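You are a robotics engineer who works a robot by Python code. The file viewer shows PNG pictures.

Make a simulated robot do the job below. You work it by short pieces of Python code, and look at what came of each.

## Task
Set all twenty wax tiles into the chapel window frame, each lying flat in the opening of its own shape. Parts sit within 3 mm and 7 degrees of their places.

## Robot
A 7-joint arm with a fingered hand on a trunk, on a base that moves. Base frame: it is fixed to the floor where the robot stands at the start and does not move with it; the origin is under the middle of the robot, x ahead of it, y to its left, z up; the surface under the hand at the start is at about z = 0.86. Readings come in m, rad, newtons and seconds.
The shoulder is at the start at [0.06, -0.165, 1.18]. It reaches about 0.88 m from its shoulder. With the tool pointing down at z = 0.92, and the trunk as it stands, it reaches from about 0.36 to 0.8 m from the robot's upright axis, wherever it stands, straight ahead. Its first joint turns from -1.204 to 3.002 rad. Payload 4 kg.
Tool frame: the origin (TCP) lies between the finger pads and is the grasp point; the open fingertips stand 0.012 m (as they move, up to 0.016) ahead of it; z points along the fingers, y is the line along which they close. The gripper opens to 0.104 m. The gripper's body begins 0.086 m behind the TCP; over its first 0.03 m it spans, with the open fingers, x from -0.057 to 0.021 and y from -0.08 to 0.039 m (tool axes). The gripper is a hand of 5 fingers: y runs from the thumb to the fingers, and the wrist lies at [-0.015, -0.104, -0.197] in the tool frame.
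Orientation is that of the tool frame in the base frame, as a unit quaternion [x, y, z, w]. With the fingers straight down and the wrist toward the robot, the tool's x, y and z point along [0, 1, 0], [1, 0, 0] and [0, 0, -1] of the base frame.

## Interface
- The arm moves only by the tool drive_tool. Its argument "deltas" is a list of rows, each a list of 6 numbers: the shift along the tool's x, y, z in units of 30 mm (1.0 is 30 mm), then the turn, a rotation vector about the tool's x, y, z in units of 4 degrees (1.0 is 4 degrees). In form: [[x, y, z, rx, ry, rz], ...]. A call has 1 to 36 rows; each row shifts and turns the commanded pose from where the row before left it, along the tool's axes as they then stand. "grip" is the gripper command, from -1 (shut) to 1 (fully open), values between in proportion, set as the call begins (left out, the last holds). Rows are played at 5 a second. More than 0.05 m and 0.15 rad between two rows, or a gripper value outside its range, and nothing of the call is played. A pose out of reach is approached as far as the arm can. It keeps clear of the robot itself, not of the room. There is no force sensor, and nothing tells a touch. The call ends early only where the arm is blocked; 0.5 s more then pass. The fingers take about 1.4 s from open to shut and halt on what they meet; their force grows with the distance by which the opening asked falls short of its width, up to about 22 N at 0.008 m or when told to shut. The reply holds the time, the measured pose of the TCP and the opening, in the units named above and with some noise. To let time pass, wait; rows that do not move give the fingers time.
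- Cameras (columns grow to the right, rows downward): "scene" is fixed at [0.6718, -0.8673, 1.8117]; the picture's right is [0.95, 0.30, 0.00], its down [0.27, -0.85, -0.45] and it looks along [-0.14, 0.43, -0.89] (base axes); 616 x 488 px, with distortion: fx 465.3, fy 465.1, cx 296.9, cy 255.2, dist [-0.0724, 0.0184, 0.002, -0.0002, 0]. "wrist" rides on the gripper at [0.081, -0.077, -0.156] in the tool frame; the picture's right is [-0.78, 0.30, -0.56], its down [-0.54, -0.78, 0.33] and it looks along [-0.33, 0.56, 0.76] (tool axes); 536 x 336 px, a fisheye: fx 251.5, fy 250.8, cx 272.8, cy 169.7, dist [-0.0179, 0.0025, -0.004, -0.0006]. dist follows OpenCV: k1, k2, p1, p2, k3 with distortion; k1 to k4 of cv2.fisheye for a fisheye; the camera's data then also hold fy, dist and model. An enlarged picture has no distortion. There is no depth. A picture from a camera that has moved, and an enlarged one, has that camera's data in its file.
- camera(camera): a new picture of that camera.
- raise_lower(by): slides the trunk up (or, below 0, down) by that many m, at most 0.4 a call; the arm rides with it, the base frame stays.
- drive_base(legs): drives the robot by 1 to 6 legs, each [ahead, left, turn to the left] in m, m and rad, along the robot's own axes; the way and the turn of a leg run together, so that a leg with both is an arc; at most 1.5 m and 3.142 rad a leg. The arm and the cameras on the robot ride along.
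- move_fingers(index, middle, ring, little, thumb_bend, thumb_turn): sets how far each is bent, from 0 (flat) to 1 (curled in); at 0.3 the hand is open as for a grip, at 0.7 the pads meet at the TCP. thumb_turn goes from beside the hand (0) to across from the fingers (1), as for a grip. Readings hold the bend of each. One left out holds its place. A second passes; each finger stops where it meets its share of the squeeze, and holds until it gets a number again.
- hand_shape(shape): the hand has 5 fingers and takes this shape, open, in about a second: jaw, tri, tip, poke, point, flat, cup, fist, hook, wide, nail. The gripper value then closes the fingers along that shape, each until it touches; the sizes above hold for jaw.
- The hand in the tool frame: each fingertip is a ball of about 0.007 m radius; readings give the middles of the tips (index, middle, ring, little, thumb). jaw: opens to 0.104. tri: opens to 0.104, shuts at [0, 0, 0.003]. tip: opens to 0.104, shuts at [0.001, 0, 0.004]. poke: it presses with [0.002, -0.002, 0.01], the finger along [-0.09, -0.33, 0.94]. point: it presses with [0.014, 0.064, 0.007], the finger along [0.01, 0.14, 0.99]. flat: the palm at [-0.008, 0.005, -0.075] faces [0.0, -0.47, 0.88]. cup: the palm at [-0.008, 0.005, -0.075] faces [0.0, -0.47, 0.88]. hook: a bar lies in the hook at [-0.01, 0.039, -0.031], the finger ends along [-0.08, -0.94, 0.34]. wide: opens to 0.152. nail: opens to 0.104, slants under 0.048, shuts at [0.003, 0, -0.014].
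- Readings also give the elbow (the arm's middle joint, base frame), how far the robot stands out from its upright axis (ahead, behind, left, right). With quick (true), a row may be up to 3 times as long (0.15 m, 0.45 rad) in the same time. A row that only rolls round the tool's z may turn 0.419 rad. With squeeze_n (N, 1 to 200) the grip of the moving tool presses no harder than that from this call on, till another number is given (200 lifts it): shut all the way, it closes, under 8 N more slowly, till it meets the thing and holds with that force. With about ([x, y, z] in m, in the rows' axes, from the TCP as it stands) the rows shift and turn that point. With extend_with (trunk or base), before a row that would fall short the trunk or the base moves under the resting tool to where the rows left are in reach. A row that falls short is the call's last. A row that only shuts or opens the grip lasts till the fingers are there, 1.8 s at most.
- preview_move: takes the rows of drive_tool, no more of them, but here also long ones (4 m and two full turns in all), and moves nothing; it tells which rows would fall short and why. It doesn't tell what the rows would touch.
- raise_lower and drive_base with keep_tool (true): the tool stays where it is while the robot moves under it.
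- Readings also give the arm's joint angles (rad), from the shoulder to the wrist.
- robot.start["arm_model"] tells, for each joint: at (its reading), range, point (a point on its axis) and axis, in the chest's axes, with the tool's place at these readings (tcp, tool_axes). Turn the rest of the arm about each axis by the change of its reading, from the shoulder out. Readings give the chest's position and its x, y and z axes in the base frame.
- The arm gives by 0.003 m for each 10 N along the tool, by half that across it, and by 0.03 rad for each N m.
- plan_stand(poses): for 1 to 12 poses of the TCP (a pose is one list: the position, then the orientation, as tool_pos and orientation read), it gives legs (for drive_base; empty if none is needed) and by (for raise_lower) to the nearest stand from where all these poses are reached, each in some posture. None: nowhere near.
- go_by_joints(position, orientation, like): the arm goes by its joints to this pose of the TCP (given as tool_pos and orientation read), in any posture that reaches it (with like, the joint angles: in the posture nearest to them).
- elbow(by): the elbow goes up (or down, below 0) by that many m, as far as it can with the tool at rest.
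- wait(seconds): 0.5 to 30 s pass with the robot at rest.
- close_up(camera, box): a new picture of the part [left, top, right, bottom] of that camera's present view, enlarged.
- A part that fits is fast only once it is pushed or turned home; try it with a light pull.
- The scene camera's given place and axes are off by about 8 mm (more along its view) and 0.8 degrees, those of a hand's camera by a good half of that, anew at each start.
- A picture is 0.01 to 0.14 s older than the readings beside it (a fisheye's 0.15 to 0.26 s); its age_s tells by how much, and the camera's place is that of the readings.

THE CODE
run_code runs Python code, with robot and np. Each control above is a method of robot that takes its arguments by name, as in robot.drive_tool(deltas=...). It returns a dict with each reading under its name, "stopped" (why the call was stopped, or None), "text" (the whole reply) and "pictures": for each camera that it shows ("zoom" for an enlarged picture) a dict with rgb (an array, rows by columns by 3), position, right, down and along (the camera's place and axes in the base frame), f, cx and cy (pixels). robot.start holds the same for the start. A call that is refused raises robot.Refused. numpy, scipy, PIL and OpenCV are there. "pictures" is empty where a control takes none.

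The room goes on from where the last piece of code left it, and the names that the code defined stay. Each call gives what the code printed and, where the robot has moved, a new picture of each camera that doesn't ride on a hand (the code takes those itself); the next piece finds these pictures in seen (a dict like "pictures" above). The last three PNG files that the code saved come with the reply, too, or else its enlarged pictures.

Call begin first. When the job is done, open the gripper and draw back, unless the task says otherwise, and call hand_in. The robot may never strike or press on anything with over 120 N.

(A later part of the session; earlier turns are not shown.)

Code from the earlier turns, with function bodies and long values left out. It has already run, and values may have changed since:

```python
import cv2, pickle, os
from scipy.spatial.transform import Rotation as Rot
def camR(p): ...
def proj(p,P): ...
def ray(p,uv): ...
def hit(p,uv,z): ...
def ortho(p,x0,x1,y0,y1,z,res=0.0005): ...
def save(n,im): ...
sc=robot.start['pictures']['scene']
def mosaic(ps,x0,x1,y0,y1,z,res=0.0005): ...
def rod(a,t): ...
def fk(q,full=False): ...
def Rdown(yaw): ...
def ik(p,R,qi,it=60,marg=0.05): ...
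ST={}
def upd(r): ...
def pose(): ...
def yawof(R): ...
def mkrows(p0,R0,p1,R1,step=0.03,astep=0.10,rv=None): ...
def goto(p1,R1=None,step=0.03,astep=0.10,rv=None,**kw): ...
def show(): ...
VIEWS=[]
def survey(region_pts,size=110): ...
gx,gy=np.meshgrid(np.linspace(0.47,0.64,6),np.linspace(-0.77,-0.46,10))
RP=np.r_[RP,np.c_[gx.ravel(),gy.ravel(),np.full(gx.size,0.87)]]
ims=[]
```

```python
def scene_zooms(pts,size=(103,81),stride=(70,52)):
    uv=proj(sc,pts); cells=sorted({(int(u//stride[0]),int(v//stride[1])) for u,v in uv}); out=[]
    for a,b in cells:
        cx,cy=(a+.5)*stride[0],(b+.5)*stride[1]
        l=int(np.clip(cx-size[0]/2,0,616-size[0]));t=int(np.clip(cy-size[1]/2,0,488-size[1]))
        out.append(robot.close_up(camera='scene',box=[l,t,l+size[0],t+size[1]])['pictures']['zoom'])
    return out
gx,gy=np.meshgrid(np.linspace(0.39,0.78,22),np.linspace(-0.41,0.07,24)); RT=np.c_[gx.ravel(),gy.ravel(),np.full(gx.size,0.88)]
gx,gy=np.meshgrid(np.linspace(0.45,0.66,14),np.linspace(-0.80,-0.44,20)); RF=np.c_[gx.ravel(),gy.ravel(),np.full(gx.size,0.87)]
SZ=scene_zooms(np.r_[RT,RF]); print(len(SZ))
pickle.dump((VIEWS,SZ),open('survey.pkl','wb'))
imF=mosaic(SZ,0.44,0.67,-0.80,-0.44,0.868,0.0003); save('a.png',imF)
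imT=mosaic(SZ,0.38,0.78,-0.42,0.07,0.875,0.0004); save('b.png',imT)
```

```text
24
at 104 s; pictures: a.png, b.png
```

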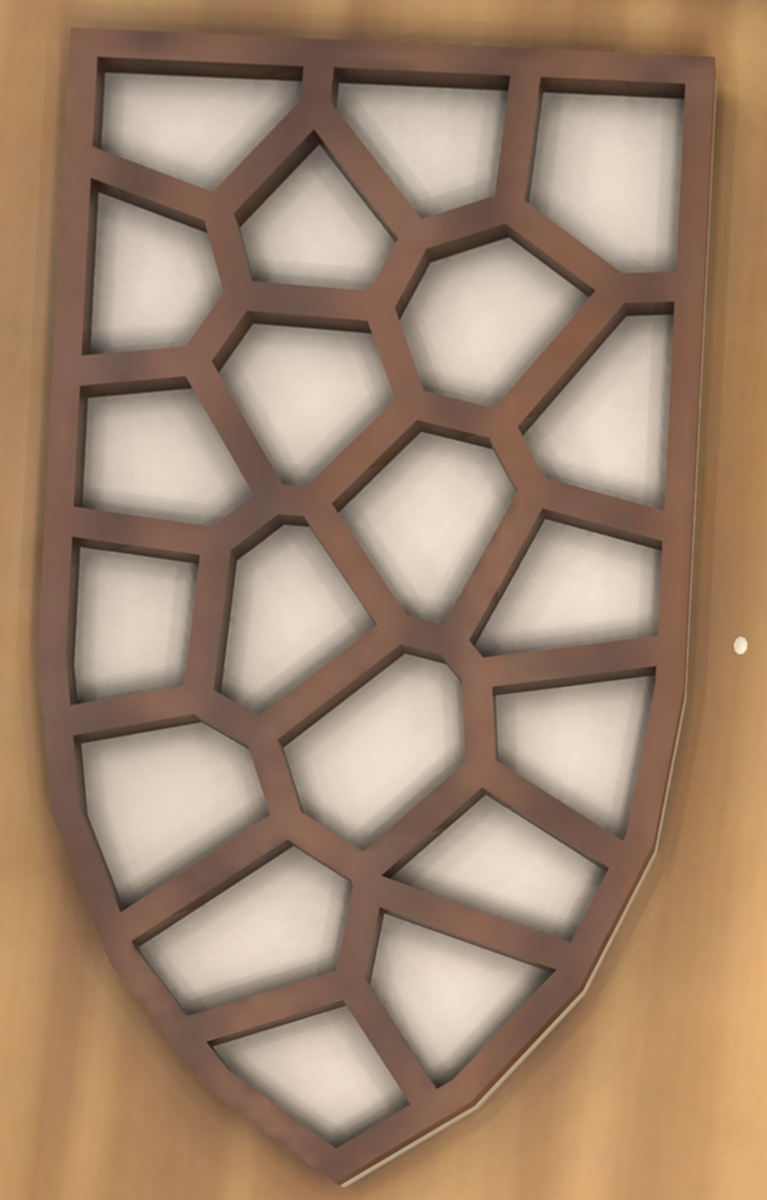

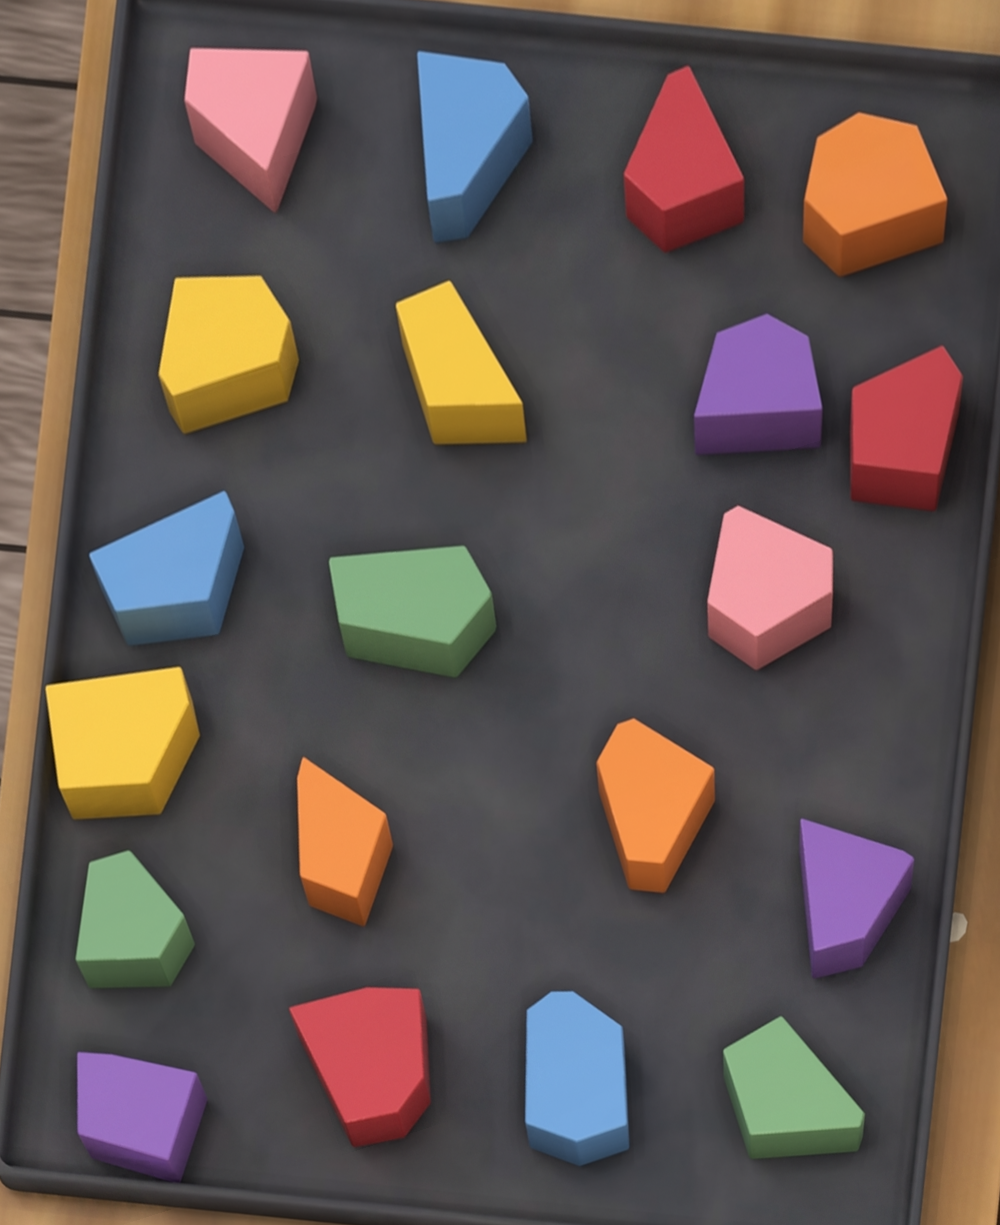

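```python
Hpx=[[(98,57),(304,66),(302,102),(214,190),(94,146)],[(334,68),(511,76),(497,196),(423,217),(332,101)],[(540,78),(686,84),(676,270),(622,273),(527,199)],[(315,130),(398,238),(370,291),(249,281),(234,214)],[(91,178),(205,221),(222,291),(186,347),(83,354)],[(508,224),(596,291),(494,405),(422,388),(396,307),(426,249)],[(246,311),(368,320),(394,400),(308,484),(282,483),(213,362)],[(623,303),(675,301),(665,509),(545,478),(519,423)],[(80,386),(187,376),(252,494),(208,526),(75,507)],[(418,419),(490,435),(517,490),(443,622),(410,619),(332,503)],[(542,509),(663,540),(658,635),(481,656),(470,640)],[(73,537),(200,556),(185,686),(72,704),(69,650)],[(280,514),(307,515),(376,625),(256,713),(215,691),(230,552)],[(402,645),(442,652),(463,680),(466,762),(360,850),(303,816),(279,738)],[(493,688),(656,666),(654,695),(625,838),(496,758)],[(74,736),(197,715),(248,742),(269,814),(121,911),(81,812)],[(483,787),(609,865),(571,941),(383,876)],[(289,840),(351,880),(338,970),(188,1014),(133,941)],[(380,907),(556,968),(437,1087),(368,984)],[(343,1001),(410,1104),(336,1146),(238,1083),(207,1042)]]
Tpx=[[(190,48),(308,51),(269,172),(185,97)],[(418,51),(505,63),(528,98),(463,195),(428,200)],[(672,72),(689,66),(743,177),(665,211),(624,175)],[(860,112),(917,126),(946,199),(841,235),(804,201),(818,137)],[(175,278),(261,276),(290,321),(280,361),(172,393),(159,372)],[(396,303),(450,281),(522,403),(427,406)],[(767,314),(808,336),(821,408),(695,416),(716,333)],[(943,346),(962,374),(938,475),(851,464),(852,389)],[(226,491),(234,508),(209,600),(116,611),(90,554)],[(329,558),(465,545),(492,593),(450,644),(340,623)],[(738,506),(832,548),(832,593),(756,637),(708,600),(724,514)],[(46,686),(181,667),(188,701),(150,783),(60,789)],[(303,757),(386,813),(361,897),(300,876),(297,777)],[(633,718),(714,767),(664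,862),(626,860),(597,762),(617,725)],[(801,819),(899,850),(913,858),(864,937),(812,951)],[(90,863),(129,850),(184,915),(163,958),(76,961)],[(290,1009),(366,987),(420,990),(424,1077),(397,1113),(342,1121)],[(551,992),(574,991),(622,1026),(627,1122),(578,1141),(526,1122),(527,1009)],[(781,1016),(864,1111),(860,1126),(747,1134),(723,1051)],[(77,1052),(112,1054),(196,1073),(172,1157),(77,1133)]]
TCOL='pink blue red orange yellow yellow purple red blue green pink yellow orange orange purple green red blue green purple'.split()
HP=[np.array([(0.44+u*3e-4,-0.44-v*3e-4) for u,v in p])[::-1] for p in Hpx]  # CCW
TP=[np.array([(0.38+u*4e-4,0.07-v*4e-4) for u,v in p])[::-1] for p in Tpx]
HP0=[p.copy() for p in HP]; TP0=[p.copy() for p in TP]
def area_c(P):
    Q=np.roll(P,-1,0); cr=P[:,0]*Q[:,1]-P[:,1]*Q[:,0]; A=cr.sum()/2; return A,((P+Q)*cr[:,None]).sum(0)/(6*A)
def cen(P): return area_c(P)[1]
def R2(a): return np.array([[np.cos(a),-np.sin(a)],[np.sin(a),np.cos(a)]])
def normals(P):
    d=np.roll(P,-1,0)-P; L=np.linalg.norm(d,axis=1); d=d/L[:,None]; return np.c_[d[:,1],-d[:,0]],L
ang=np.radians(np.arange(360)); U=np.c_[np.cos(ang),np.sin(ang)]
def supp(P): return ((P-cen(P))@U.T).max(0)
from scipy.optimize import linear_sum_assignment, least_squares, linprog
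def match():
    C=np.zeros((20,20));A=np.zeros((20,20),int)
    for i in range(20):
        st=supp(TP[i]); S=np.array([np.roll(st,k) for k in range(360)])
        for j in range(20):
            d=supp(HP[j])-S; e=np.sqrt(d.var(1)+0.3*(d.mean(1)-0.002)**2); A[i,j]=e.argmin(); C[i,j]=e.min()
    a,b=linear_sum_assignment(C)
    for i,j in zip(a,b): print('T',i,TCOL[i],'-> H',j,'rot',(A[i,j]+180)%360-180,'err %.2f next %.2f'%(C[i,j]*1e3,np.delete(C[i],j).min()*1e3),'gap %.2f'%((supp(HP[j]).mean()-supp(TP[i]).mean())*1e3))
    return b,np.radians([(A[i,j]+180)%360-180 for i,j in zip(a,b)])
MH,MROT=match()
```

```text
T 0 pink -> H 14 rot 9 err 0.75 next 2.47 gap 0.89
T 1 blue -> H 7 rot 173 err 0.40 next 2.40 gap 1.38
T 2 red -> H 1 rot 62 err 0.67 next 2.05 gap 1.39
T 3 orange -> H 5 rot 29 err 0.65 next 1.99 gap 1.10
T 4 yellow -> H 9 rot 44 err 0.53 next 1.93 gap 1.35
T 5 yellow -> H 16 rot -139 err 0.50 next 1.35 gap 1.39
T 6 purple -> H 4 rot -96 err 0.48 next 2.34 gap 1.20
T 7 red -> H 8 rot -85 err 0.81 next 1.92 gap 0.83
T 8 blue -> H 0 rot -28 err 0.60 next 1.56 gap 1.11
T 9 green -> H 17 rot 27 err 0.73 next 2.84 gap 0.83
T 10 pink -> H 6 rot 144 err 0.64 next 1.83 gap 0.93
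T 11 yellow -> H 2 rot -101 err 0.65 next 2.50 gap 1.01
T 12 orange -> H 19 rot 51 err 0.78 next 1.41 gap 1.03
T 13 orange -> H 12 rot -25 err 0.71 next 2.20 gap 0.91
T 14 purple -> H 18 rot -115 err 0.73 next 1.96 gap 1.22
T 15 green -> H 3 rot -135 err 0.66 next 1.10 gap 1.08
T 16 red -> H 15 rot 98 err 0.68 next 2.48 gap 1.20
T 17 blue -> H 13 rot -53 err 0.62 next 2.09 gap 1.23
T 18 green -> H 10 rot -123 err 0.74 next 1.89 gap 1.04
T 19 purple -> H 11 rot 99 err 0.66 next 2.02 gap 1.15
at 104 s; pictures: none, as the robot has not moved
```

```python
from scipy.ndimage import map_coordinates, gaussian_filter1d, gaussian_filter
from scipy.sparse import lil_matrix
class V:
    def __init__(s,pics,kind,base=None):
        s.pics=pics; s.kind=kind; s.base=base
        s.pos0=np.array(pics[0]['position'],float); s.R0=Rot.from_matrix(camR(pics[0])).as_matrix(); s.d=np.zeros(6)
    def cam(s,g=None,d=None):
        g=(CAL[s.kind] if g is None else g)+(s.d if d is None else d)
        return s.pos0+g[:3]@s.R0, Rot.from_rotvec(g[3:]).as_matrix()@s.R0
    def dirs(s,P):
        o,R=s.cam(); c=(P-o)@R.T; return c/np.linalg.norm(c,axis=-1,keepdims=True)
    def sample(s,P,mask=True):
        c=s.dirs(P); out=np.full(c.shape,np.nan); cz=np.maximum(c[...,2],1e-3); best=np.zeros(c.shape[:-1])
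        for p in s.pics:
            u=p['f']*c[...,0]/cz+p['cx']; v=p['f']*c[...,1]/cz+p['cy']; h,w=p['rgb'].shape[:2]
            m=(u>1.5)&(u<w-2.5)&(v>1.5)&(v<h-2.5)&(p['f']>best)
            if m.any():
                if 'fl' not in p: p['fl']=p['rgb'].astype(np.float32)
                uu,vv=u[m],v[m]; u0=uu.astype(int); v0=vv.astype(int); a=(uu-u0)[:,None]; b=(vv-v0)[:,None]; I=p['fl']
                out[m]=(I[v0,u0]*(1-a)+I[v0,u0+1]*a)*(1-b)+(I[v0+1,u0]*(1-a)+I[v0+1,u0+1]*a)*b; best[m]=p['f']
        if mask and s.kind=='wrist':
            uv=proj(WID,c); ui=np.clip(uv[...,0],0,535).astype(int); vi=np.clip(uv[...,1],0,335).astype(int)
            out[(HM[vi,ui]>0)|(c[...,2]<0.5)]=np.nan
        return out
    def ortho(s,x0,x1,y0,y1,z,res=0.0004,mask=False):
        X,Y=np.meshgrid(np.arange(x0,x1-1e-9,res),np.arange(y1,y0+1e-9,-res))
        return np.nan_to_num(s.sample(np.stack([X,Y,np.full_like(X,z)],-1),mask)).astype(np.uint8)
w0=VIEWS[0]['w']; WID={k:w0[k] for k in('f','fy','cx','cy','dist','model')}; WID.update(position=[0,0,0],right=[1,0,0],down=[0,1,0],along=[0,0,1])
HM=np.zeros((336,536),np.uint8); cv2.fillPoly(HM,[np.array([(275,148),(300,125),(345,112),(536,100),(536,336),(340,336),(330,275),(250,302),(234,290),(240,268),(285,243),(300,215),(330,185),(325,166),(295,175)])],1)
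CAL={'scene':np.zeros(6),'wrist':np.zeros(6)}
VS=[V(SZ,'scene')]+[V(v['zs'],'wrist',v['w']) for v in VIEWS]
ZT,ZH=0.884,0.870
def edges(v,P,z,kind,rng_=0.002,step=0.002,res=0.0001,thr=6):
    # returns (edge index, camera-frame direction, offset)
    N,L=normals(P); o,_=v.cam(); ei=[];pts=[]
    for k in range(len(P)):
        n=max(1,int((L[k]-0.003)/step)); 
        if L[k]<0.0035: continue
        for t in (0.0015+(np.arange(n)+.5)/n*(L[k]-0.003))/L[k]:
            ei.append(k); pts.append(P[k]+t*(P[(k+1)%len(P)]-P[k]))
    ei=np.array(ei);pts=np.array(pts); n=N[ei]; tt=np.c_[-n[:,1],n[:,0]]
    s=np.arange(-rng_-0.001,rng_+0.001+1e-9,res)
    Q=pts[:,None,None]+s[None,:,None,None]*n[:,None,None]+np.array([-.0006,0,.0006])[None,None,:,None]*tt[:,None,None]
    I=v.sample(np.concatenate([Q,np.full(Q.shape[:-1]+(1,),z)],-1)).mean(2)
    ok=~np.isnan(I).any((1,2)); G=gaussian_filter1d(np.nan_to_num(I).mean(-1),0.0003/res,axis=1,order=1)*0.001/res
    face=((o[:2]-pts)*n).sum(1)/(o[2]-z)  # >0 : outward normal faces the camera
    if kind=='T': sg=-np.ones(len(ei)); ok&=(face<-0.01)|(face>0.06)
    else: sg=np.where(face<0,1.,-1.); ok&=(face>0.01)|(face<-0.12)
    G=G*sg[:,None]; m=int(0.001/res); j=G[:,m:-m].argmax(1)+m; ar=np.arange(len(j)); g=G[ar,j]
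    ok&=(g>thr)&(j>m)&(j<len(s)-m-1)
    den=G[ar,j-1]-2*g+G[ar,j+1]; off=s[j]+res*np.clip(0.5*(G[ar,j-1]-G[ar,j+1])/np.where(den==0,-1,den),-1,1)
    W=pts+off[:,None]*n
    return ei[ok],v.dirs(np.c_[W,np.full(len(W),z)])[ok],off[ok],face[ok]
def coarse(v,P,z,R=0.022,res=0.0005):
    c=cen(P); h=0.04+R; X,Y=np.meshgrid(np.arange(-h,h,res)+c[0],np.arange(-h,h,res)+c[1])
    I=v.sample(np.stack([X,Y,np.full_like(X,z)],-1)); return I
# coarse offsets by template matching against the scene view
obs=[]
for vi,v in enumerate(VS[1:],1):
    for kind,PP,z in(('T',TP,ZT),('H',HP,ZH)):
        for i,P in enumerate(PP):
            c=cen(P); cc=np.r_[c,z]
            if np.isnan(v.sample(cc[None]+np.array([[.025,0,0],[-.025,0,0],[0,.025,0],[0,-.025,0]]))).any(): continue
            if v.dirs(cc)[2]<0.6 or np.linalg.norm(cc-v.cam()[0])>0.42: continue
            I=np.nan_to_num(coarse(v,P,z)).mean(-1).astype(np.float32)
            M=np.zeros((160,160),np.uint8); cv2.fillPoly(M,[np.round((P-c)/0.0005+80).astype(np.int32)],1)
            M2=cv2.dilate(M,np.ones((7,7),np.uint8)); M1=cv2.erode(M,np.ones((7,7),np.uint8))
            K=((M-M1)/(M-M1).sum()-(M2-M)/(M2-M).sum()).astype(np.float32) if kind=='T' else (M/M.sum()-(M2-M)/(M2-M).sum()).astype(np.float32)
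            S=cv2.matchTemplate(I,K,cv2.TM_CCORR); a,b=np.unravel_index(S.argmax(),S.shape)
            d=np.array([b-44,a-44])*0.0005; obs.append((vi,kind,i,v.dirs(np.r_[c+d,z]),d))
for vi in range(1,13):
    D=np.array([o[4] for o in obs if o[0]==vi]); print(vi,len(D),np.median(D,0)*1e3,D.std(0)*1e3)
def planehit(o,R,dirs,z):
    d=dirs@R; return o[:2]+d[...,:2]*((z-o[2])/d[...,2])[...,None]
sd={('T',i):VS[0].dirs(np.r_[cen(P),0.875]) for i,P in enumerate(TP0)}; sd.update({('H',i):VS[0].dirs(np.r_[cen(P),0.868]) for i,P in enumerate(HP0)})
def f(x):
    cs=VS[0].cam(x[:6]); cw=[None]+[v.cam(x[6:12]) for v in VS[1:]]; zz={'T':ZT+x[12],'H':ZH+x[13]}
    r=[(planehit(*cw[vi],d,zz[k])-planehit(*cs,sd[k,i],zz[k]))/0.002 for vi,k,i,d,_ in obs]
    return np.r_[np.ravel(r),x[:3]/0.008,x[3:6]/0.014,x[6:9]/0.005,x[9:12]/0.008,x[12:]/0.01]
s=least_squares(f,np.zeros(14),loss='soft_l1'); print(s.x, np.median(np.abs(s.fun))*2)
```

```text
1 14 [-0.5   9.75] [2.3357 3.9318]
2 14 [-2.75 11.75] [2.2868 5.2733]
3 12 [-2. 14.] [3.7163 3.7331]
4 10 [-1.25 16.25] [2.4316 4.2664]
5 10 [-3.25 17.  ] [3.0887 3.9862]
6 9 [-2.  21.5] [3.1161 2.2485]
7 18 [1.25 9.25] [1.5911 2.7487]
8 12 [-2.  8.] [1.1335 1.4361]
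9 17 [0. 8.] [2.3024 4.4094]
10 15 [-6.  7.] [1.5755 2.0072]
11 20 [-1. 16.] [2.1347 3.207 ]
12 20 [ 1.25 10.25] [2.6762 5.8337]
[ 0.0002  0.0005 -0.008  -0.0169  0.0021  0.0027 -0.0048  0.0008  0.0005  0.0061  0.0033  0.0061  0.0008  0.0046] 0.7162665294115078
at 104 s; pictures: none, as the robot has not moved
```

```python
TD=[VS[0].dirs(np.c_[P,np.full(len(P),0.875)]) for P in TP0]; HD=[VS[0].dirs(np.c_[P,np.full(len(P),0.868)]) for P in HP0]
CAL['scene']=s.x[:6].copy(); CAL['wrist']=s.x[6:12].copy(); ZT+=s.x[12]; ZH+=s.x[13]
TP=[planehit(*VS[0].cam(),d,ZT) for d in TD]; HP=[planehit(*VS[0].cam(),d,ZH) for d in HD]
def BA(rng_,VS,sig_t=0.0005,sig_r=0.003):
    global ZT,ZH,TP,HP
    PP=TP+HP; off=np.cumsum([0]+[len(P) for P in PP]); X0=np.vstack(PP); nxt=np.concatenate([np.roll(np.arange(off[i],off[i+1]),-1) for i in range(40)])
    vi_=[];e_=[];d_=[];k_=[]
    for vi,v in enumerate(VS):
        for i,P in enumerate(PP):
            z=ZT if i<20 else ZH
            if v.kind=='wrist' and (v.dirs(np.r_[cen(P),z])[2]<0.6 or np.linalg.norm(np.r_[cen(P),z]-v.cam()[0])>0.42): continue
            e,d,o,fc=edges(v,P,z,'T' if i<20 else 'H',rng_,step=0.003)
            vi_+= [vi]*len(e); e_+=list(e+off[i]); d_+=list(d); k_+=[i>=20]*len(e)
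    vi_=np.array(vi_);e_=np.array(e_);d_=np.array(d_);k_=np.array(k_); nv=len(VS); nx=X0.size
    def res(x):
        X=X0+x[14+6*nv:].reshape(-1,2); W=np.zeros((len(e_),2)); z=np.where(k_,x[13],x[12])
        for vi,v in enumerate(VS):
            m=vi_==vi; W[m]=planehit(*v.cam(x[:6] if v.kind=='scene' else x[6:12],x[14+6*vi:20+6*vi]),d_[m],z[m])
        t=X[nxt[e_]]-X[e_]; t/=np.linalg.norm(t,axis=1,keepdims=True); w=W-X[e_]
        return (w[:,0]*t[:,1]-w[:,1]*t[:,0])
    x=np.r_[CAL['scene'],CAL['wrist'],ZT,ZH,np.ravel([v.d for v in VS]),np.zeros(nx)]
    ps=np.r_[[.008]*3,[.014]*3,[.005]*3,[.008]*3,1,1,np.ravel([[1e-6]*6 if v.kind=='scene' else [sig_t]*3+[sig_r]*3 for v in VS]),[0.001]*nx]
    for it in range(5):
        r=res(x); J=np.zeros((len(r),len(x)))
        for j in range(14+6*nv):
            y=x.copy(); y[j]+=1e-6; J[:,j]=(res(y)-r)/1e-6
        X=X0+x[14+6*nv:].reshape(-1,2); W=np.zeros((len(e_),2)); z=np.where(k_,x[13],x[12])
        for vi,v in enumerate(VS):
            m=vi_==vi; W[m]=planehit(*v.cam(x[:6] if v.kind=='scene' else x[6:12],x[14+6*vi:20+6*vi]),d_[m],z[m])
        t=X[nxt[e_]]-X[e_]; L=np.linalg.norm(t,axis=1); t/=L[:,None]; n=np.c_[t[:,1],-t[:,0]]; a=((W-X[e_])*t).sum(1)/L; ar=np.arange(len(r))
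        for c in (0,1):
            J[ar,14+6*nv+2*e_+c]=-n[:,c]*(1-a); J[ar,14+6*nv+2*nxt[e_]+c]=-n[:,c]*a
        sc_=max(0.00015,1.5*np.median(np.abs(r))); w=1/(1+(r/(2*sc_))**2)**2/0.0005**2
        Hh=J.T@(J*w[:,None])+np.diag(1/ps**2); x=x-np.linalg.solve(Hh,J.T@(w*r)+x/ps**2)
    r=res(x); CAL['scene']=x[:6].copy();CAL['wrist']=x[6:12].copy();ZT,ZH=x[12:14]
    for vi,v in enumerate(VS): v.d=x[14+6*vi:20+6*vi].copy()
    X=X0+x[14+6*nv:].reshape(-1,2); PP=[X[off[i]:off[i+1]] for i in range(40)]; TP=PP[:20];HP=PP[20:]
    print(len(r),'med res mm %.3f'%(np.median(np.abs(r))*1e3),x[:14]); return r,vi_,np.sqrt(np.diag(np.linalg.inv(Hh)))[:14]
for g in (0.003,0.002,0.001): r,vi_,sd_=BA(g,VS)
print(sd_)
for vi,v in enumerate(VS): print(vi,(vi_==vi).sum(),'%.3f'%(np.median(np.abs(r[vi_==vi]))*1e3),(v.d[:3]@v.R0*1e3).round(2),np.degrees(v.d[3:]@v.R0).round(2))
MH,MROT=match()
```

```text
8112 med res mm 0.111 [ 0.0029 -0.0047 -0.0099 -0.0125  0.0044  0.0022 -0.0043  0.0024  0.001   0.0017  0.0052  0.0047  0.8851  0.8777]
7988 med res mm 0.084 [ 0.0033 -0.0048 -0.0095 -0.0125  0.0048  0.0017 -0.004   0.0025  0.0012  0.0021  0.0062  0.0037  0.8849  0.8781]
7360 med res mm 0.068 [ 0.0036 -0.005  -0.0094 -0.0124  0.0051  0.0015 -0.004   0.0026  0.0011  0.002   0.0062  0.0034  0.885   0.8784]
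[0.0005 0.002  0.0038 0.0005 0.0005 0.0003 0.0024 0.0014 0.0032 0.001  0.001  0.0009 0.0042 0.0042]
0 1649 0.077 [0. 0. 0.] [-0. -0. -0.]
1 461 0.053 [-0.25  0.37  0.56] [ 0.11  0.03 -0.05]
2 417 0.061 [-0.05 -0.29  0.08] [0.12 0.15 0.02]
3 602 0.043 [ 0.66  0.01 -0.24] [-0.04  0.09 -0.05]
4 509 0.070 [0.29 0.11 0.32] [-0.13 -0.04 -0.03]
5 502 0.044 [ 0.18 -0.14  0.05] [ 0.06 -0.03 -0.03]
6 408 0.050 [-0.49 -0.17  1.12] [ 0.07  0.01 -0.03]
7 408 0.232 [ 0.19  0.37 -0.39] [ 0.02 -0.15 -0.16]
8 333 0.051 [ 0.24  0.1  -0.53] [-0.11  0.14  0.16]
9 340 0.103 [-0.09 -0.14  0.86] [ 0.12 -0.09 -0.17]
10 454 0.084 [-0.03  0.   -0.85] [-0.12  0.11  0.13]
11 762 0.091 [-0.1  -0.54 -1.2 ] [-0.04  0.12  0.18]
12 515 0.076 [ 0.03 -0.24  0.19] [ 0.04 -0.16  0.01]
T 0 pink -> H 14 rot 9 err 0.57 next 1.95 gap 1.00
T 1 blue -> H 7 rot 173 err 0.48 next 2.69 gap 1.20
T 2 red -> H 1 rot 61 err 0.87 next 2.02 gap 0.73
T 3 orange -> H 5 rot 31 err 0.86 next 2.44 gap 0.54
T 4 yellow -> H 9 rot 43 err 0.70 next 2.09 gap 0.85
T 5 yellow -> H 16 rot -138 err 1.15 next 1.28 gap 0.10
T 6 purple -> H 4 rot -96 err 0.64 next 2.28 gap 0.86
T 7 red -> H 8 rot -85 err 0.93 next 1.98 gap 0.36
T 8 blue -> H 0 rot -27 err 0.60 next 1.96 gap 1.02
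T 9 green -> H 17 rot 28 err 1.32 next 2.97 gap -0.40
T 10 pink -> H 6 rot 145 err 0.88 next 1.92 gap 0.56
T 11 yellow -> H 2 rot -101 err 1.16 next 2.90 gap 0.05
T 12 orange -> H 19 rot 52 err 0.58 next 1.51 gap 1.27
T 13 orange -> H 12 rot -24 err 0.76 next 2.22 gap 0.72
T 14 purple -> H 18 rot -115 err 1.40 next 1.95 gap -0.47
T 15 green -> H 3 rot -135 err 0.78 next 1.20 gap 0.63
T 16 red -> H 15 rot 97 err 0.71 next 2.53 gap 0.83
T 17 blue -> H 13 rot -52 err 0.93 next 2.03 gap 0.49
T 18 green -> H 10 rot -123 err 0.55 next 1.79 gap 1.06
T 19 purple -> H 11 rot 100 err 0.92 next 2.13 gap 0.42
at 104 s; pictures: none, as the robot has not moved
```

```python
TP=[planehit(*VS[0].cam(),d,ZT) for d in TD]; HP=[planehit(*VS[0].cam(),d,ZH) for d in HD]
for g in (0.001,0.001): r,vi_,sd_=BA(g,VS)
for vi,v in enumerate(VS): print(vi,(vi_==vi).sum(),'%.3f'%(np.median(np.abs(r[vi_==vi]))*1e3),(v.d[:3]@v.R0*1e3).round(2),np.degrees(v.d[3:]@v.R0).round(2))
MH,MROT=match()
def overlay(v,box,z,polys,res=0.0003,labels=None,cols=None):
    im=v.ortho(*box,z,res).copy()
    for i,P in enumerate(polys):
        uv=np.c_[(P[:,0]-box[0])/res,(box[3]-P[:,1])/res]
        cv2.polylines(im,[np.round(uv*16).astype(np.int32)],True,(0,255,255) if cols is None else cols[i],1,cv2.LINE_AA,4)
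        if labels: cv2.putText(im,str(labels[i]),tuple(int(a) for a in uv.mean(0)+[-10,5]),0,0.6,(0,0,0),2)
    return im
save('a.png',overlay(VS[0],(0.37,0.77,-0.41,0.09),ZT,TP,0.0004,list(range(20))))
save('b.png',overlay(VS[0],(0.44,0.67,-0.80,-0.43),ZH,HP,0.0003,list(range(20))))
save('c.png',overlay(VS[7],(0.44,0.67,-0.80,-0.43),ZH,HP,0.0003,list(range(20))))
```

```text
7079 med res mm 0.062 [ 0.0042 -0.0054 -0.0091 -0.0122  0.0055  0.0011 -0.0038  0.0025  0.0011  0.002   0.0063  0.0032  0.8854  0.8796]
7599 med res mm 0.054 [ 0.0039 -0.0057 -0.009  -0.0121  0.0052  0.001  -0.0037  0.0025  0.0009  0.0017  0.0064  0.0029  0.8856  0.8805]
0 1616 0.063 [0. 0. 0.] [-0. -0. -0.]
1 435 0.061 [-0.33  0.25  0.22] [ 0.05  0.04 -0.02]
2 393 0.061 [ 0.05 -0.07  0.11] [0.15 0.12 0.05]
3 609 0.045 [ 0.79  0.15 -0.33] [-0.02  0.08 -0.03]
4 504 0.070 [0.32 0.11 0.26] [-0.09 -0.04 -0.01]
5 501 0.045 [ 0.36 -0.16 -0.06] [ 0.1  -0.03 -0.01]
6 407 0.055 [-0.4  -0.24  1.05] [ 0.11  0.04 -0.01]
7 646 0.043 [-0.4   0.81 -1.08] [-0.07 -0.04  0.02]
8 344 0.037 [ 0.31  0.26 -0.25] [-0.11  0.16  0.04]
9 309 0.118 [-0.32 -0.19  1.03] [ 0.11 -0.08 -0.18]
10 481 0.034 [-0.02 -0.02 -0.58] [-0.09  0.12  0.04]
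11 829 0.046 [ 0.6  -0.92 -0.72] [-0.02  0.04  0.06]
12 525 0.075 [0.15 0.01 0.3 ] [ 0.08 -0.19  0.02]
T 0 pink -> H 14 rot 9 err 0.60 next 2.10 gap 0.92
T 1 blue -> H 7 rot 173 err 0.56 next 2.55 gap 1.00
T 2 red -> H 1 rot 61 err 0.67 next 2.04 gap 0.97
T 3 orange -> H 5 rot 29 err 0.89 next 2.16 gap 0.60
T 4 yellow -> H 9 rot 43 err 0.68 next 2.00 gap 0.86
T 5 yellow -> H 16 rot -140 err 0.57 next 1.28 gap 1.02
T 6 purple -> H 4 rot -96 err 0.71 next 2.37 gap 0.78
T 7 red -> H 8 rot -85 err 0.74 next 2.01 gap 0.71
T 8 blue -> H 0 rot -27 err 0.61 next 1.73 gap 1.01
T 9 green -> H 17 rot 28 err 1.01 next 3.17 gap 0.29
T 10 pink -> H 6 rot 145 err 0.69 next 1.98 gap 0.76
T 11 yellow -> H 2 rot -101 err 0.65 next 2.55 gap 0.84
T 12 orange -> H 19 rot 52 err 0.60 next 1.50 gap 1.10
T 13 orange -> H 12 rot -25 err 0.78 next 2.13 gap 0.68
T 14 purple -> H 18 rot -116 err 0.81 next 1.92 gap 0.80
T 15 green -> H 3 rot -135 err 0.62 next 1.11 gap 0.91
T 16 red -> H 15 rot 97 err 0.59 next 2.57 gap 0.98
T 17 blue -> H 13 rot -51 err 0.67 next 2.14 gap 0.87
T 18 green -> H 10 rot -123 err 0.66 next 1.76 gap 0.89
T 19 purple -> H 11 rot 100 err 0.60 next 2.06 gap 0.93
at 104 s; pictures: a.png, b.png, c.png
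```

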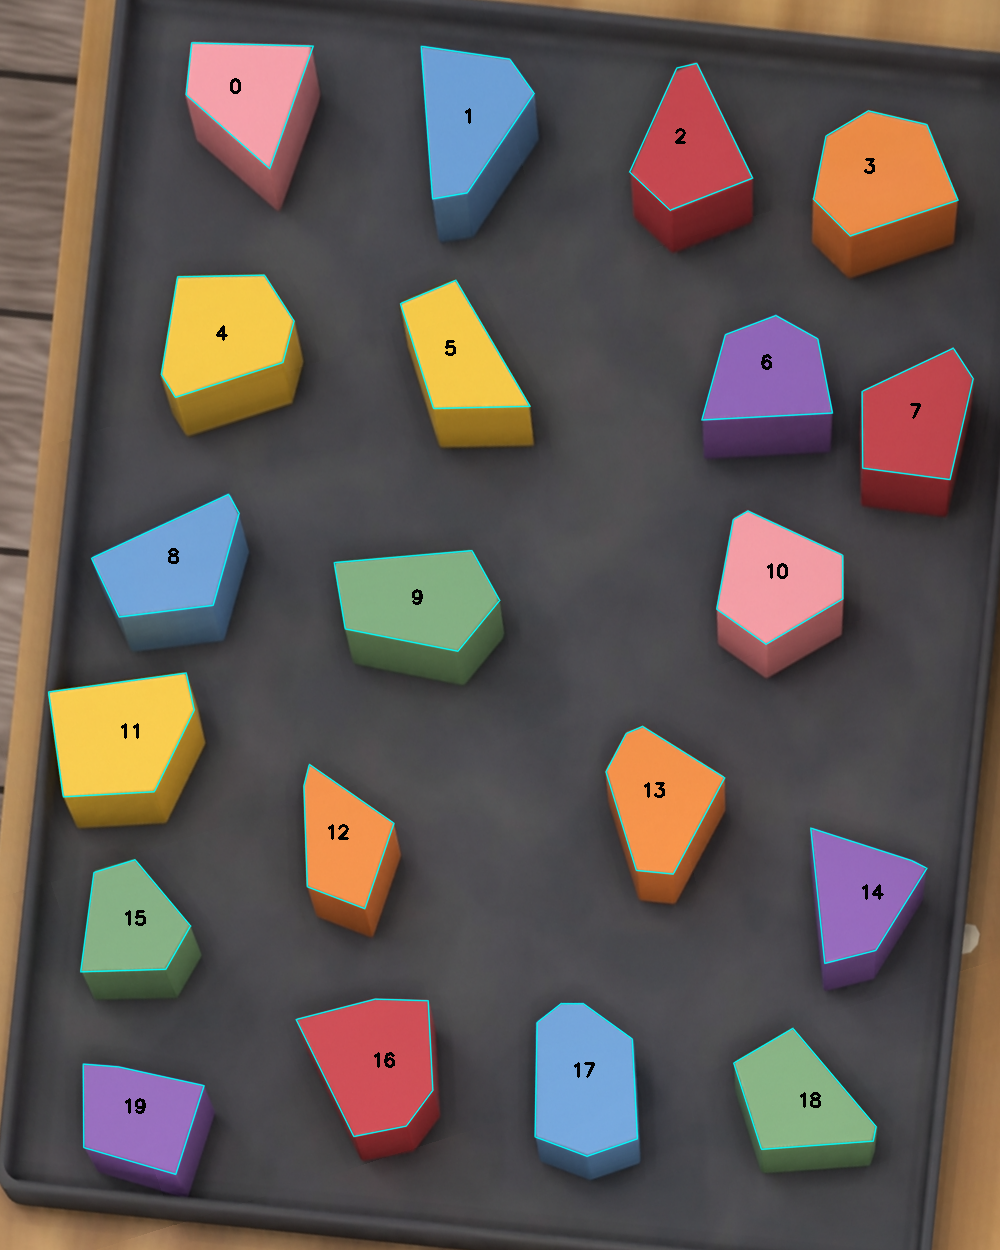

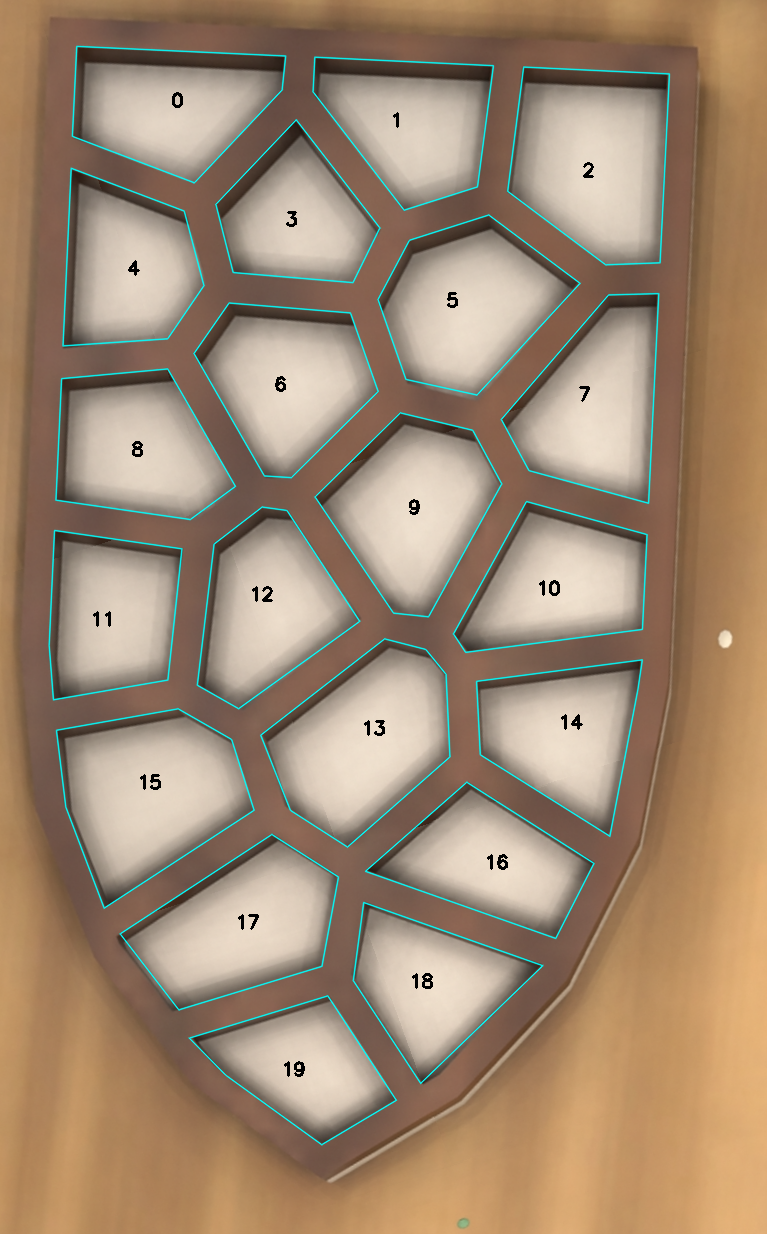

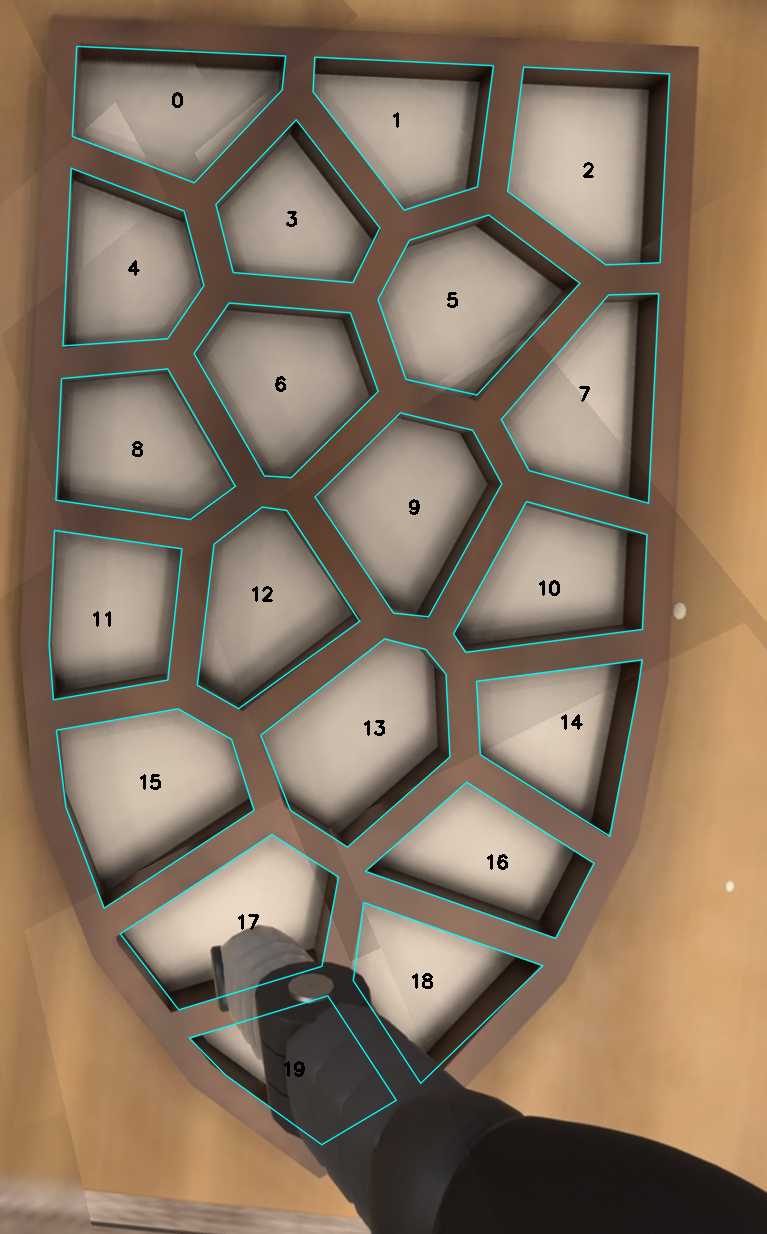

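```python
for g in (0.0015,0.001): r,vi_,sd_=BA(g,VS)
TP=[planehit(*VS[0].cam(),d,ZT) for d in TD]; HP=[planehit(*VS[0].cam(),d,ZH) for d in HD]
for g in (0.001,0.001,0.0007): r,vi_,sd_=BA(g,VS)
for vi,v in enumerate(VS): print(vi,(vi_==vi).sum(),'%.3f'%(np.median(np.abs(r[vi_==vi]))*1e3),(v.d[:3]@v.R0*1e3).round(2),np.degrees(v.d[3:]@v.R0).round(2))
MH,MROT=match()
# heights of lower edges
def lowz(v,PP,z,kind):
    o,_=v.cam(); dz=np.arange(0.002,0.04,0.0001); acc=0;n=0
    for P in PP:
        N,L=normals(P)
        for k in range(len(P)):
            m=(P[k]+P[(k+1)%len(P)])/2; face=((o[:2]-m)@N[k])/(o[2]-z)*(1 if kind=='T' else -1)
            if face<0.3 or L[k]<0.02: continue
            I=v.sample(np.c_[np.tile(m,(len(dz),1)),z-dz])
            if np.isnan(I).any(): continue
            acc=acc+np.linalg.norm(gaussian_filter1d(I,3,axis=0,order=1),axis=1); n+=1
    return (n,round(dz[np.argmax(acc[10:])+10]*1e3,1)) if n else None
print([lowz(v,TP,ZT,'T') for v in VS]); print([lowz(v,HP,ZH,'H') for v in VS])
save('a.png',VS[1].ortho(0.43,0.67,-0.56,-0.38,ZH,0.00025))
```

```text
8215 med res mm 0.055 [ 0.0032 -0.0055 -0.0085 -0.0125  0.0046  0.0009 -0.0035  0.0023  0.0007  0.0019  0.0067  0.0028  0.8858  0.8819]
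8749 med res mm 0.051 [ 0.0027 -0.0052 -0.0083 -0.0129  0.0042  0.0009 -0.0035  0.0021  0.0006  0.0022  0.0066  0.003   0.886   0.8826]
8705 med res mm 0.051 [ 0.0029 -0.0049 -0.0079 -0.0132  0.0041  0.0009 -0.0032  0.002   0.0007  0.0022  0.0069  0.0029  0.8862  0.8828]
9031 med res mm 0.047 [ 0.0026 -0.0049 -0.008  -0.0133  0.0039  0.0009 -0.0031  0.0021  0.0007  0.002   0.0071  0.0028  0.8863  0.8829]
8653 med res mm 0.041 [ 0.0024 -0.0049 -0.008  -0.0132  0.0038  0.001  -0.0031  0.0021  0.0007  0.0018  0.0072  0.0027  0.8862  0.8828]
0 1617 0.048 [0. 0. 0.] [-0. -0. -0.]
1 703 0.025 [-0.33  0.33 -0.08] [ 0.04  0.04 -0.01]
2 621 0.058 [ 0.55 -0.36 -0.04] [0.09 0.   0.04]
3 632 0.041 [ 0.86  0.15 -0.37] [-0.01  0.07 -0.03]
4 484 0.065 [0.28 0.11 0.2 ] [-0.08 -0.04  0.  ]
5 490 0.042 [ 0.43 -0.2  -0.01] [ 0.11 -0.03 -0.  ]
6 401 0.053 [-0.37 -0.42  1.  ] [ 0.1   0.06 -0.  ]
7 613 0.033 [-0.35  0.8  -0.56] [-0.   -0.01 -0.02]
8 309 0.034 [0.3  0.35 0.27] [-0.1   0.17 -0.01]
9 727 0.035 [-0.51  0.01 -0.03] [-0.04 -0.06 -0.05]
10 452 0.022 [0.14 0.23 0.01] [-0.02  0.08  0.01]
11 812 0.041 [ 0.9  -0.87 -0.03] [0.06 0.03 0.01]
12 792 0.043 [-0.17 -0.13 -0.4 ] [ 0.   -0.11  0.04]
T 0 pink -> H 14 rot 9 err 0.64 next 2.07 gap 0.86
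T 1 blue -> H 7 rot 173 err 0.63 next 2.64 gap 0.88
T 2 red -> H 1 rot 61 err 0.71 next 2.04 gap 0.84
T 3 orange -> H 5 rot 31 err 0.66 next 2.09 gap 0.81
T 4 yellow -> H 9 rot 43 err 0.71 next 2.00 gap 0.76
T 5 yellow -> H 16 rot -140 err 0.62 next 1.30 gap 0.91
T 6 purple -> H 4 rot -96 err 0.70 next 2.33 gap 0.76
T 7 red -> H 8 rot -85 err 0.77 next 1.99 gap 0.63
T 8 blue -> H 0 rot -27 err 0.66 next 1.76 gap 0.88
T 9 green -> H 17 rot 28 err 0.79 next 3.07 gap 0.58
T 10 pink -> H 6 rot 145 err 0.68 next 1.76 gap 0.77
T 11 yellow -> H 2 rot -101 err 0.71 next 2.66 gap 0.73
T 12 orange -> H 19 rot 52 err 0.64 next 1.48 gap 0.99
T 13 orange -> H 12 rot -24 err 0.69 next 2.21 gap 0.79
T 14 purple -> H 18 rot -116 err 0.74 next 1.90 gap 0.85
T 15 green -> H 3 rot -135 err 0.63 next 1.10 gap 0.86
T 16 red -> H 15 rot 97 err 0.64 next 2.60 gap 0.88
T 17 blue -> H 13 rot -51 err 0.66 next 2.13 gap 0.82
T 18 green -> H 10 rot -123 err 0.70 next 1.73 gap 0.80
T 19 purple -> H 11 rot 99 err 0.62 next 2.13 gap 0.91
[(31, np.float64(18.8)), (7, np.float64(18.6)), (7, np.float64(18.6)), (23, np.float64(18.7)), (12, np.float64(18.9)), (17, np.float64(18.6)), (12, np.float64(18.8)), (5, np.float64(18.4)), None, (6, np.float64(18.7)), None, (38, np.float64(19.0)), (28, np.float64(18.7))]
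[(9, np.float64(10.6)), (14, np.float64(10.8)), (29, np.float64(10.7)), (3, np.float64(10.8)), (10, np.float64(11.3)), None, None, (20, np.float64(10.8)), (11, np.float64(10.8)), (20, np.float64(10.8)), (18, np.float64(10.8)), (17, np.float64(10.8)), (29, np.float64(10.8))]
at 104 s; pictures: a.png
```

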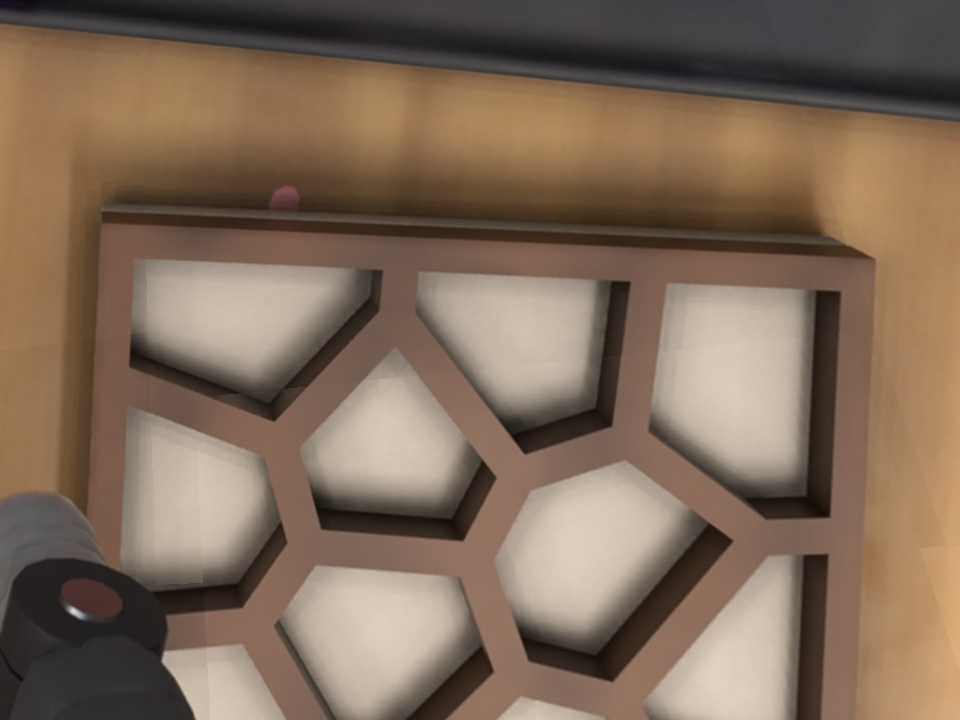

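```python
TH=0.0187; DEP=0.0108
pickle.dump((TP,HP,ZT,ZH,CAL,MH,MROT),open('model.pkl','wb'))
# nominal mount
Ms=[];ts=[]
for v in VIEWS:
    p=np.array(v['st']['tool_pos']);R=Rot.from_quat(v['st']['orientation']).as_matrix()
    Ms.append(camR(v['w'])@R); ts.append((np.array(v['w']['position'])-p)@R)
MR=Rot.from_matrix(Ms).mean().as_matrix(); MT=np.mean(ts,0); print(MR,MT,np.std(ts,0))
def tool_from_cam(o,Rc,cal=True):
    # pose of the tool given a (true) camera pose
    g=CAL['wrist'] if cal else np.zeros(6)
    R0=Rot.from_rotvec(g[3:]).as_matrix().T@Rc; p0=o-g[:3]@R0; R=R0.T@MR
    return p0-R@MT,R
def wview(boxes=None):
    if boxes is None: boxes=[[215,165,305,255],[150,110,270,230],[150,200,270,320],[240,90,360,210],[60,110,190,240]]
    return V([robot.close_up(camera='wrist',box=b)['pictures']['zoom'] for b in boxes],'wrist')
def locate(v,rngs=(0.002,0.001,0.0005),skip=(),tiles=(),verbose=False,occ=None):
    for g in rngs:
        D=[];A=[];Nn=[];Z=[]
        for kind,PP,z,idx in(('H',HP,ZH,[j for j in range(20) if j not in skip]),('T',TP,ZT,tiles)):
            for j in idx:
                P=PP[j]; c=np.r_[cen(P),z]
                if v.kind=='wrist' and (v.dirs(c)[2]<0.7 or np.linalg.norm(c-v.cam()[0])>0.35): continue
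                e,d,o,fc=edges(v,P,z,kind,g,step=0.003); N,L=normals(P)
                if occ is not None and len(e):
                    m=~occ(v,d,z); e=e[m];d=d[m]
                D+=list(d);A+=list(P[e]);Nn+=list(N[e]);Z+=[z]*len(e)
        D,A,Nn,Z=map(np.array,(D,A,Nn,Z))
        f=lambda x:np.r_[((planehit(*v.cam(None,x),D,Z)-A)*Nn).sum(1)/0.0001,x[:3]/0.002,x[3:]/0.004]
        s=least_squares(f,v.d,loss='cauchy',x_scale=[1e-3]*3+[5e-3]*3); v.d=s.x
    r=s.fun[:-6]*0.1; v.q=(len(r),round(float(np.median(np.abs(r))),3),int((np.abs(r)<0.15).sum()))
    return tool_from_cam(*v.cam())
def ypr(R): return np.degrees([yawof(R),R[0,2],R[1,2]])
upd(robot.hand_shape(shape='tip'))
goto([0.55,-0.62,1.0],Rdown(0)); goto([0.55,-0.62,0.92],Rdown(0),step=0.02,grip=0.1); upd(robot.wait(seconds=0.5))
def report(tag):
    v=wview(); p,R=locate(v); pr,Rr=tool_from_cam(v.pos0,v.R0,False)
    print(tag,'read',(pr*1e3).round(2),ypr(Rr).round(2),'seen',(p*1e3).round(2),ypr(R).round(2),v.q); return v
v=report('0'); save('a.png',v.pics[0]['rgb'])
for d in [(0,0,0,0),(0,0,0,0),(.5,0,0,0),(.5,0,0,0),(.5,0,0,0),(-.5,0,0,0),(-.5,0,0,0),(-.5,0,0,0),(0,.5,0,0),(0,.5,0,0),(0,-.5,0,0),(0,-.5,0,0),(0,0,2,0),(0,0,2,0),(0,0,-2,0),(0,0,-2,0),(0,0,0,.5),(0,0,0,.5),(0,0,0,-.5),(0,0,0,-.5)]:
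    upd(robot.drive_tool(deltas=[[d[0]/30,d[1]/30,d[2]/30,0,0,d[3]/4]])); upd(robot.wait(seconds=0.5)); report(str(d))
```

```text
[[-0.7759  0.296  -0.5571]
 [-0.5349 -0.7769  0.3322]
 [-0.3345  0.5557  0.7611]] [ 0.0813 -0.0765 -0.1562] [0.0007 0.0008 0.0005]
0 read [ 551.44 -620.43  920.33] [-0.1   0.16  0.02] seen [ 550.71 -620.09  920.95] [-0.08  0.08 -0.02] (398, 0.024, 388)
(0, 0, 0, 0) read [ 551.36 -620.46  920.46] [-0.09  0.17  0.01] seen [ 551.06 -620.15  920.35] [-0.07  0.07 -0.03] (390, 0.024, 381)
(0, 0, 0, 0) read [ 551.36 -620.46  920.46] [-0.09  0.17  0.01] seen [ 551.07 -620.16  920.37] [-0.07  0.07 -0.03] (388, 0.023, 378)
(0.5, 0, 0, 0) read [ 552.95 -619.67  921.46] [-0.07  0.15 -0.01] seen [ 551.48 -619.44  920.7 ] [-0.07  0.06 -0.03] (388, 0.023, 380)
(0.5, 0, 0, 0) read [ 552.95 -619.67  921.46] [-0.06  0.15 -0.01] seen [ 551.47 -619.44  920.71] [-0.07  0.06 -0.03] (391, 0.025, 380)
(0.5, 0, 0, 0) read [ 551.71 -618.87  920.84] [-0.13  0.09 -0.06] seen [ 551.89 -618.72  921.07] [-0.07  0.07 -0.03] (384, 0.024, 374)
(-0.5, 0, 0, 0) read [ 551.88 -620.33  920.31] [-0.13  0.01  0.03] seen [ 551.6  -619.29  920.35] [-0.07  0.06 -0.03] (384, 0.024, 374)
(-0.5, 0, 0, 0) read [ 551.8  -620.86  920.47] [-0.02  0.1   0.  ] seen [ 551.36 -619.85  920.72] [-0.07  0.07 -0.03] (391, 0.024, 379)
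(-0.5, 0, 0, 0) read [ 551.79 -620.87  920.48] [-0.01  0.1   0.  ] seen [ 551.37 -619.83  920.7 ] [-0.07  0.06 -0.03] (391, 0.024, 380)
(0, 0.5, 0, 0) read [ 552.33 -620.63  921.63] [-0.1   0.09 -0.05] seen [ 552.06 -620.06  921.04] [-0.06  0.06 -0.04] (389, 0.025, 377)
(0, 0.5, 0, 0) read [ 552.21 -620.27  919.38] [-0.05  0.13  0.02] seen [ 552.8  -620.25  920.45] [-0.06  0.06 -0.03] (389, 0.023, 376)
(0, -0.5, 0, 0) read [ 551.72 -620.58  919.89] [-0.07  0.14  0.02] seen [ 552.3  -620.59  920.94] [-0.07  0.07 -0.03] (389, 0.023, 377)
(0, -0.5, 0, 0) read [ 553.1  -620.92  920.51] [-0.07  0.17 -0.1 ] seen [ 551.77 -620.2   921.32] [-0.07  0.07 -0.03] (391, 0.024, 380)
(0, 0, 2, 0) read [ 552.43 -620.28  918.  ] [-0.03  0.09  0.04] seen [ 551.89 -620.03  918.89] [-0.07  0.07 -0.02] (378, 0.025, 366)
(0, 0, 2, 0) read [ 551.63 -620.68  917.16] [-0.04  0.09 -0.07] seen [ 551.37 -619.6   917.26] [-0.07  0.07 -0.03] (375, 0.023, 363)
(0, 0, -2, 0) read [ 550.79 -620.62  918.86] [-0.1   0.07 -0.02] seen [ 551.1  -620.2   918.58] [-0.08  0.06 -0.03] (377, 0.024, 366)
(0, 0, -2, 0) read [ 550.75 -620.93  920.44] [-0.01  0.12 -0.02] seen [ 551.83 -620.41  920.99] [-0.07  0.07 -0.04] (392, 0.024, 382)
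(0, 0, 0, 0.5) read [ 550.97 -620.17  921.15] [-0.64  0.05 -0.03] seen [ 551.28 -619.97  921.35] [-0.56  0.02  0.03] (397, 0.023, 383)
(0, 0, 0, 0.5) read [ 551.13 -620.35  921.84] [-1.01 -0.1   0.05] seen [ 551.76 -620.01  920.71] [-1.05 -0.05  0.09] (389, 0.023, 372)
(0, 0, 0, -0.5) read [ 551.38 -619.92  920.96] [-0.53 -0.11  0.23] seen [ 551.28 -620.32  921.43] [-0.57 -0.06  0.17] (396, 0.024, 383)
(0, 0, 0, -0.5) read [ 550.46 -620.26  920.63] [-0.07  0.05 -0.23] seen [ 551.42 -620.35  921.03] [-0.07  0.03 -0.25] (394, 0.025, 386)
at 132 s; pictures: scene, a.png
```

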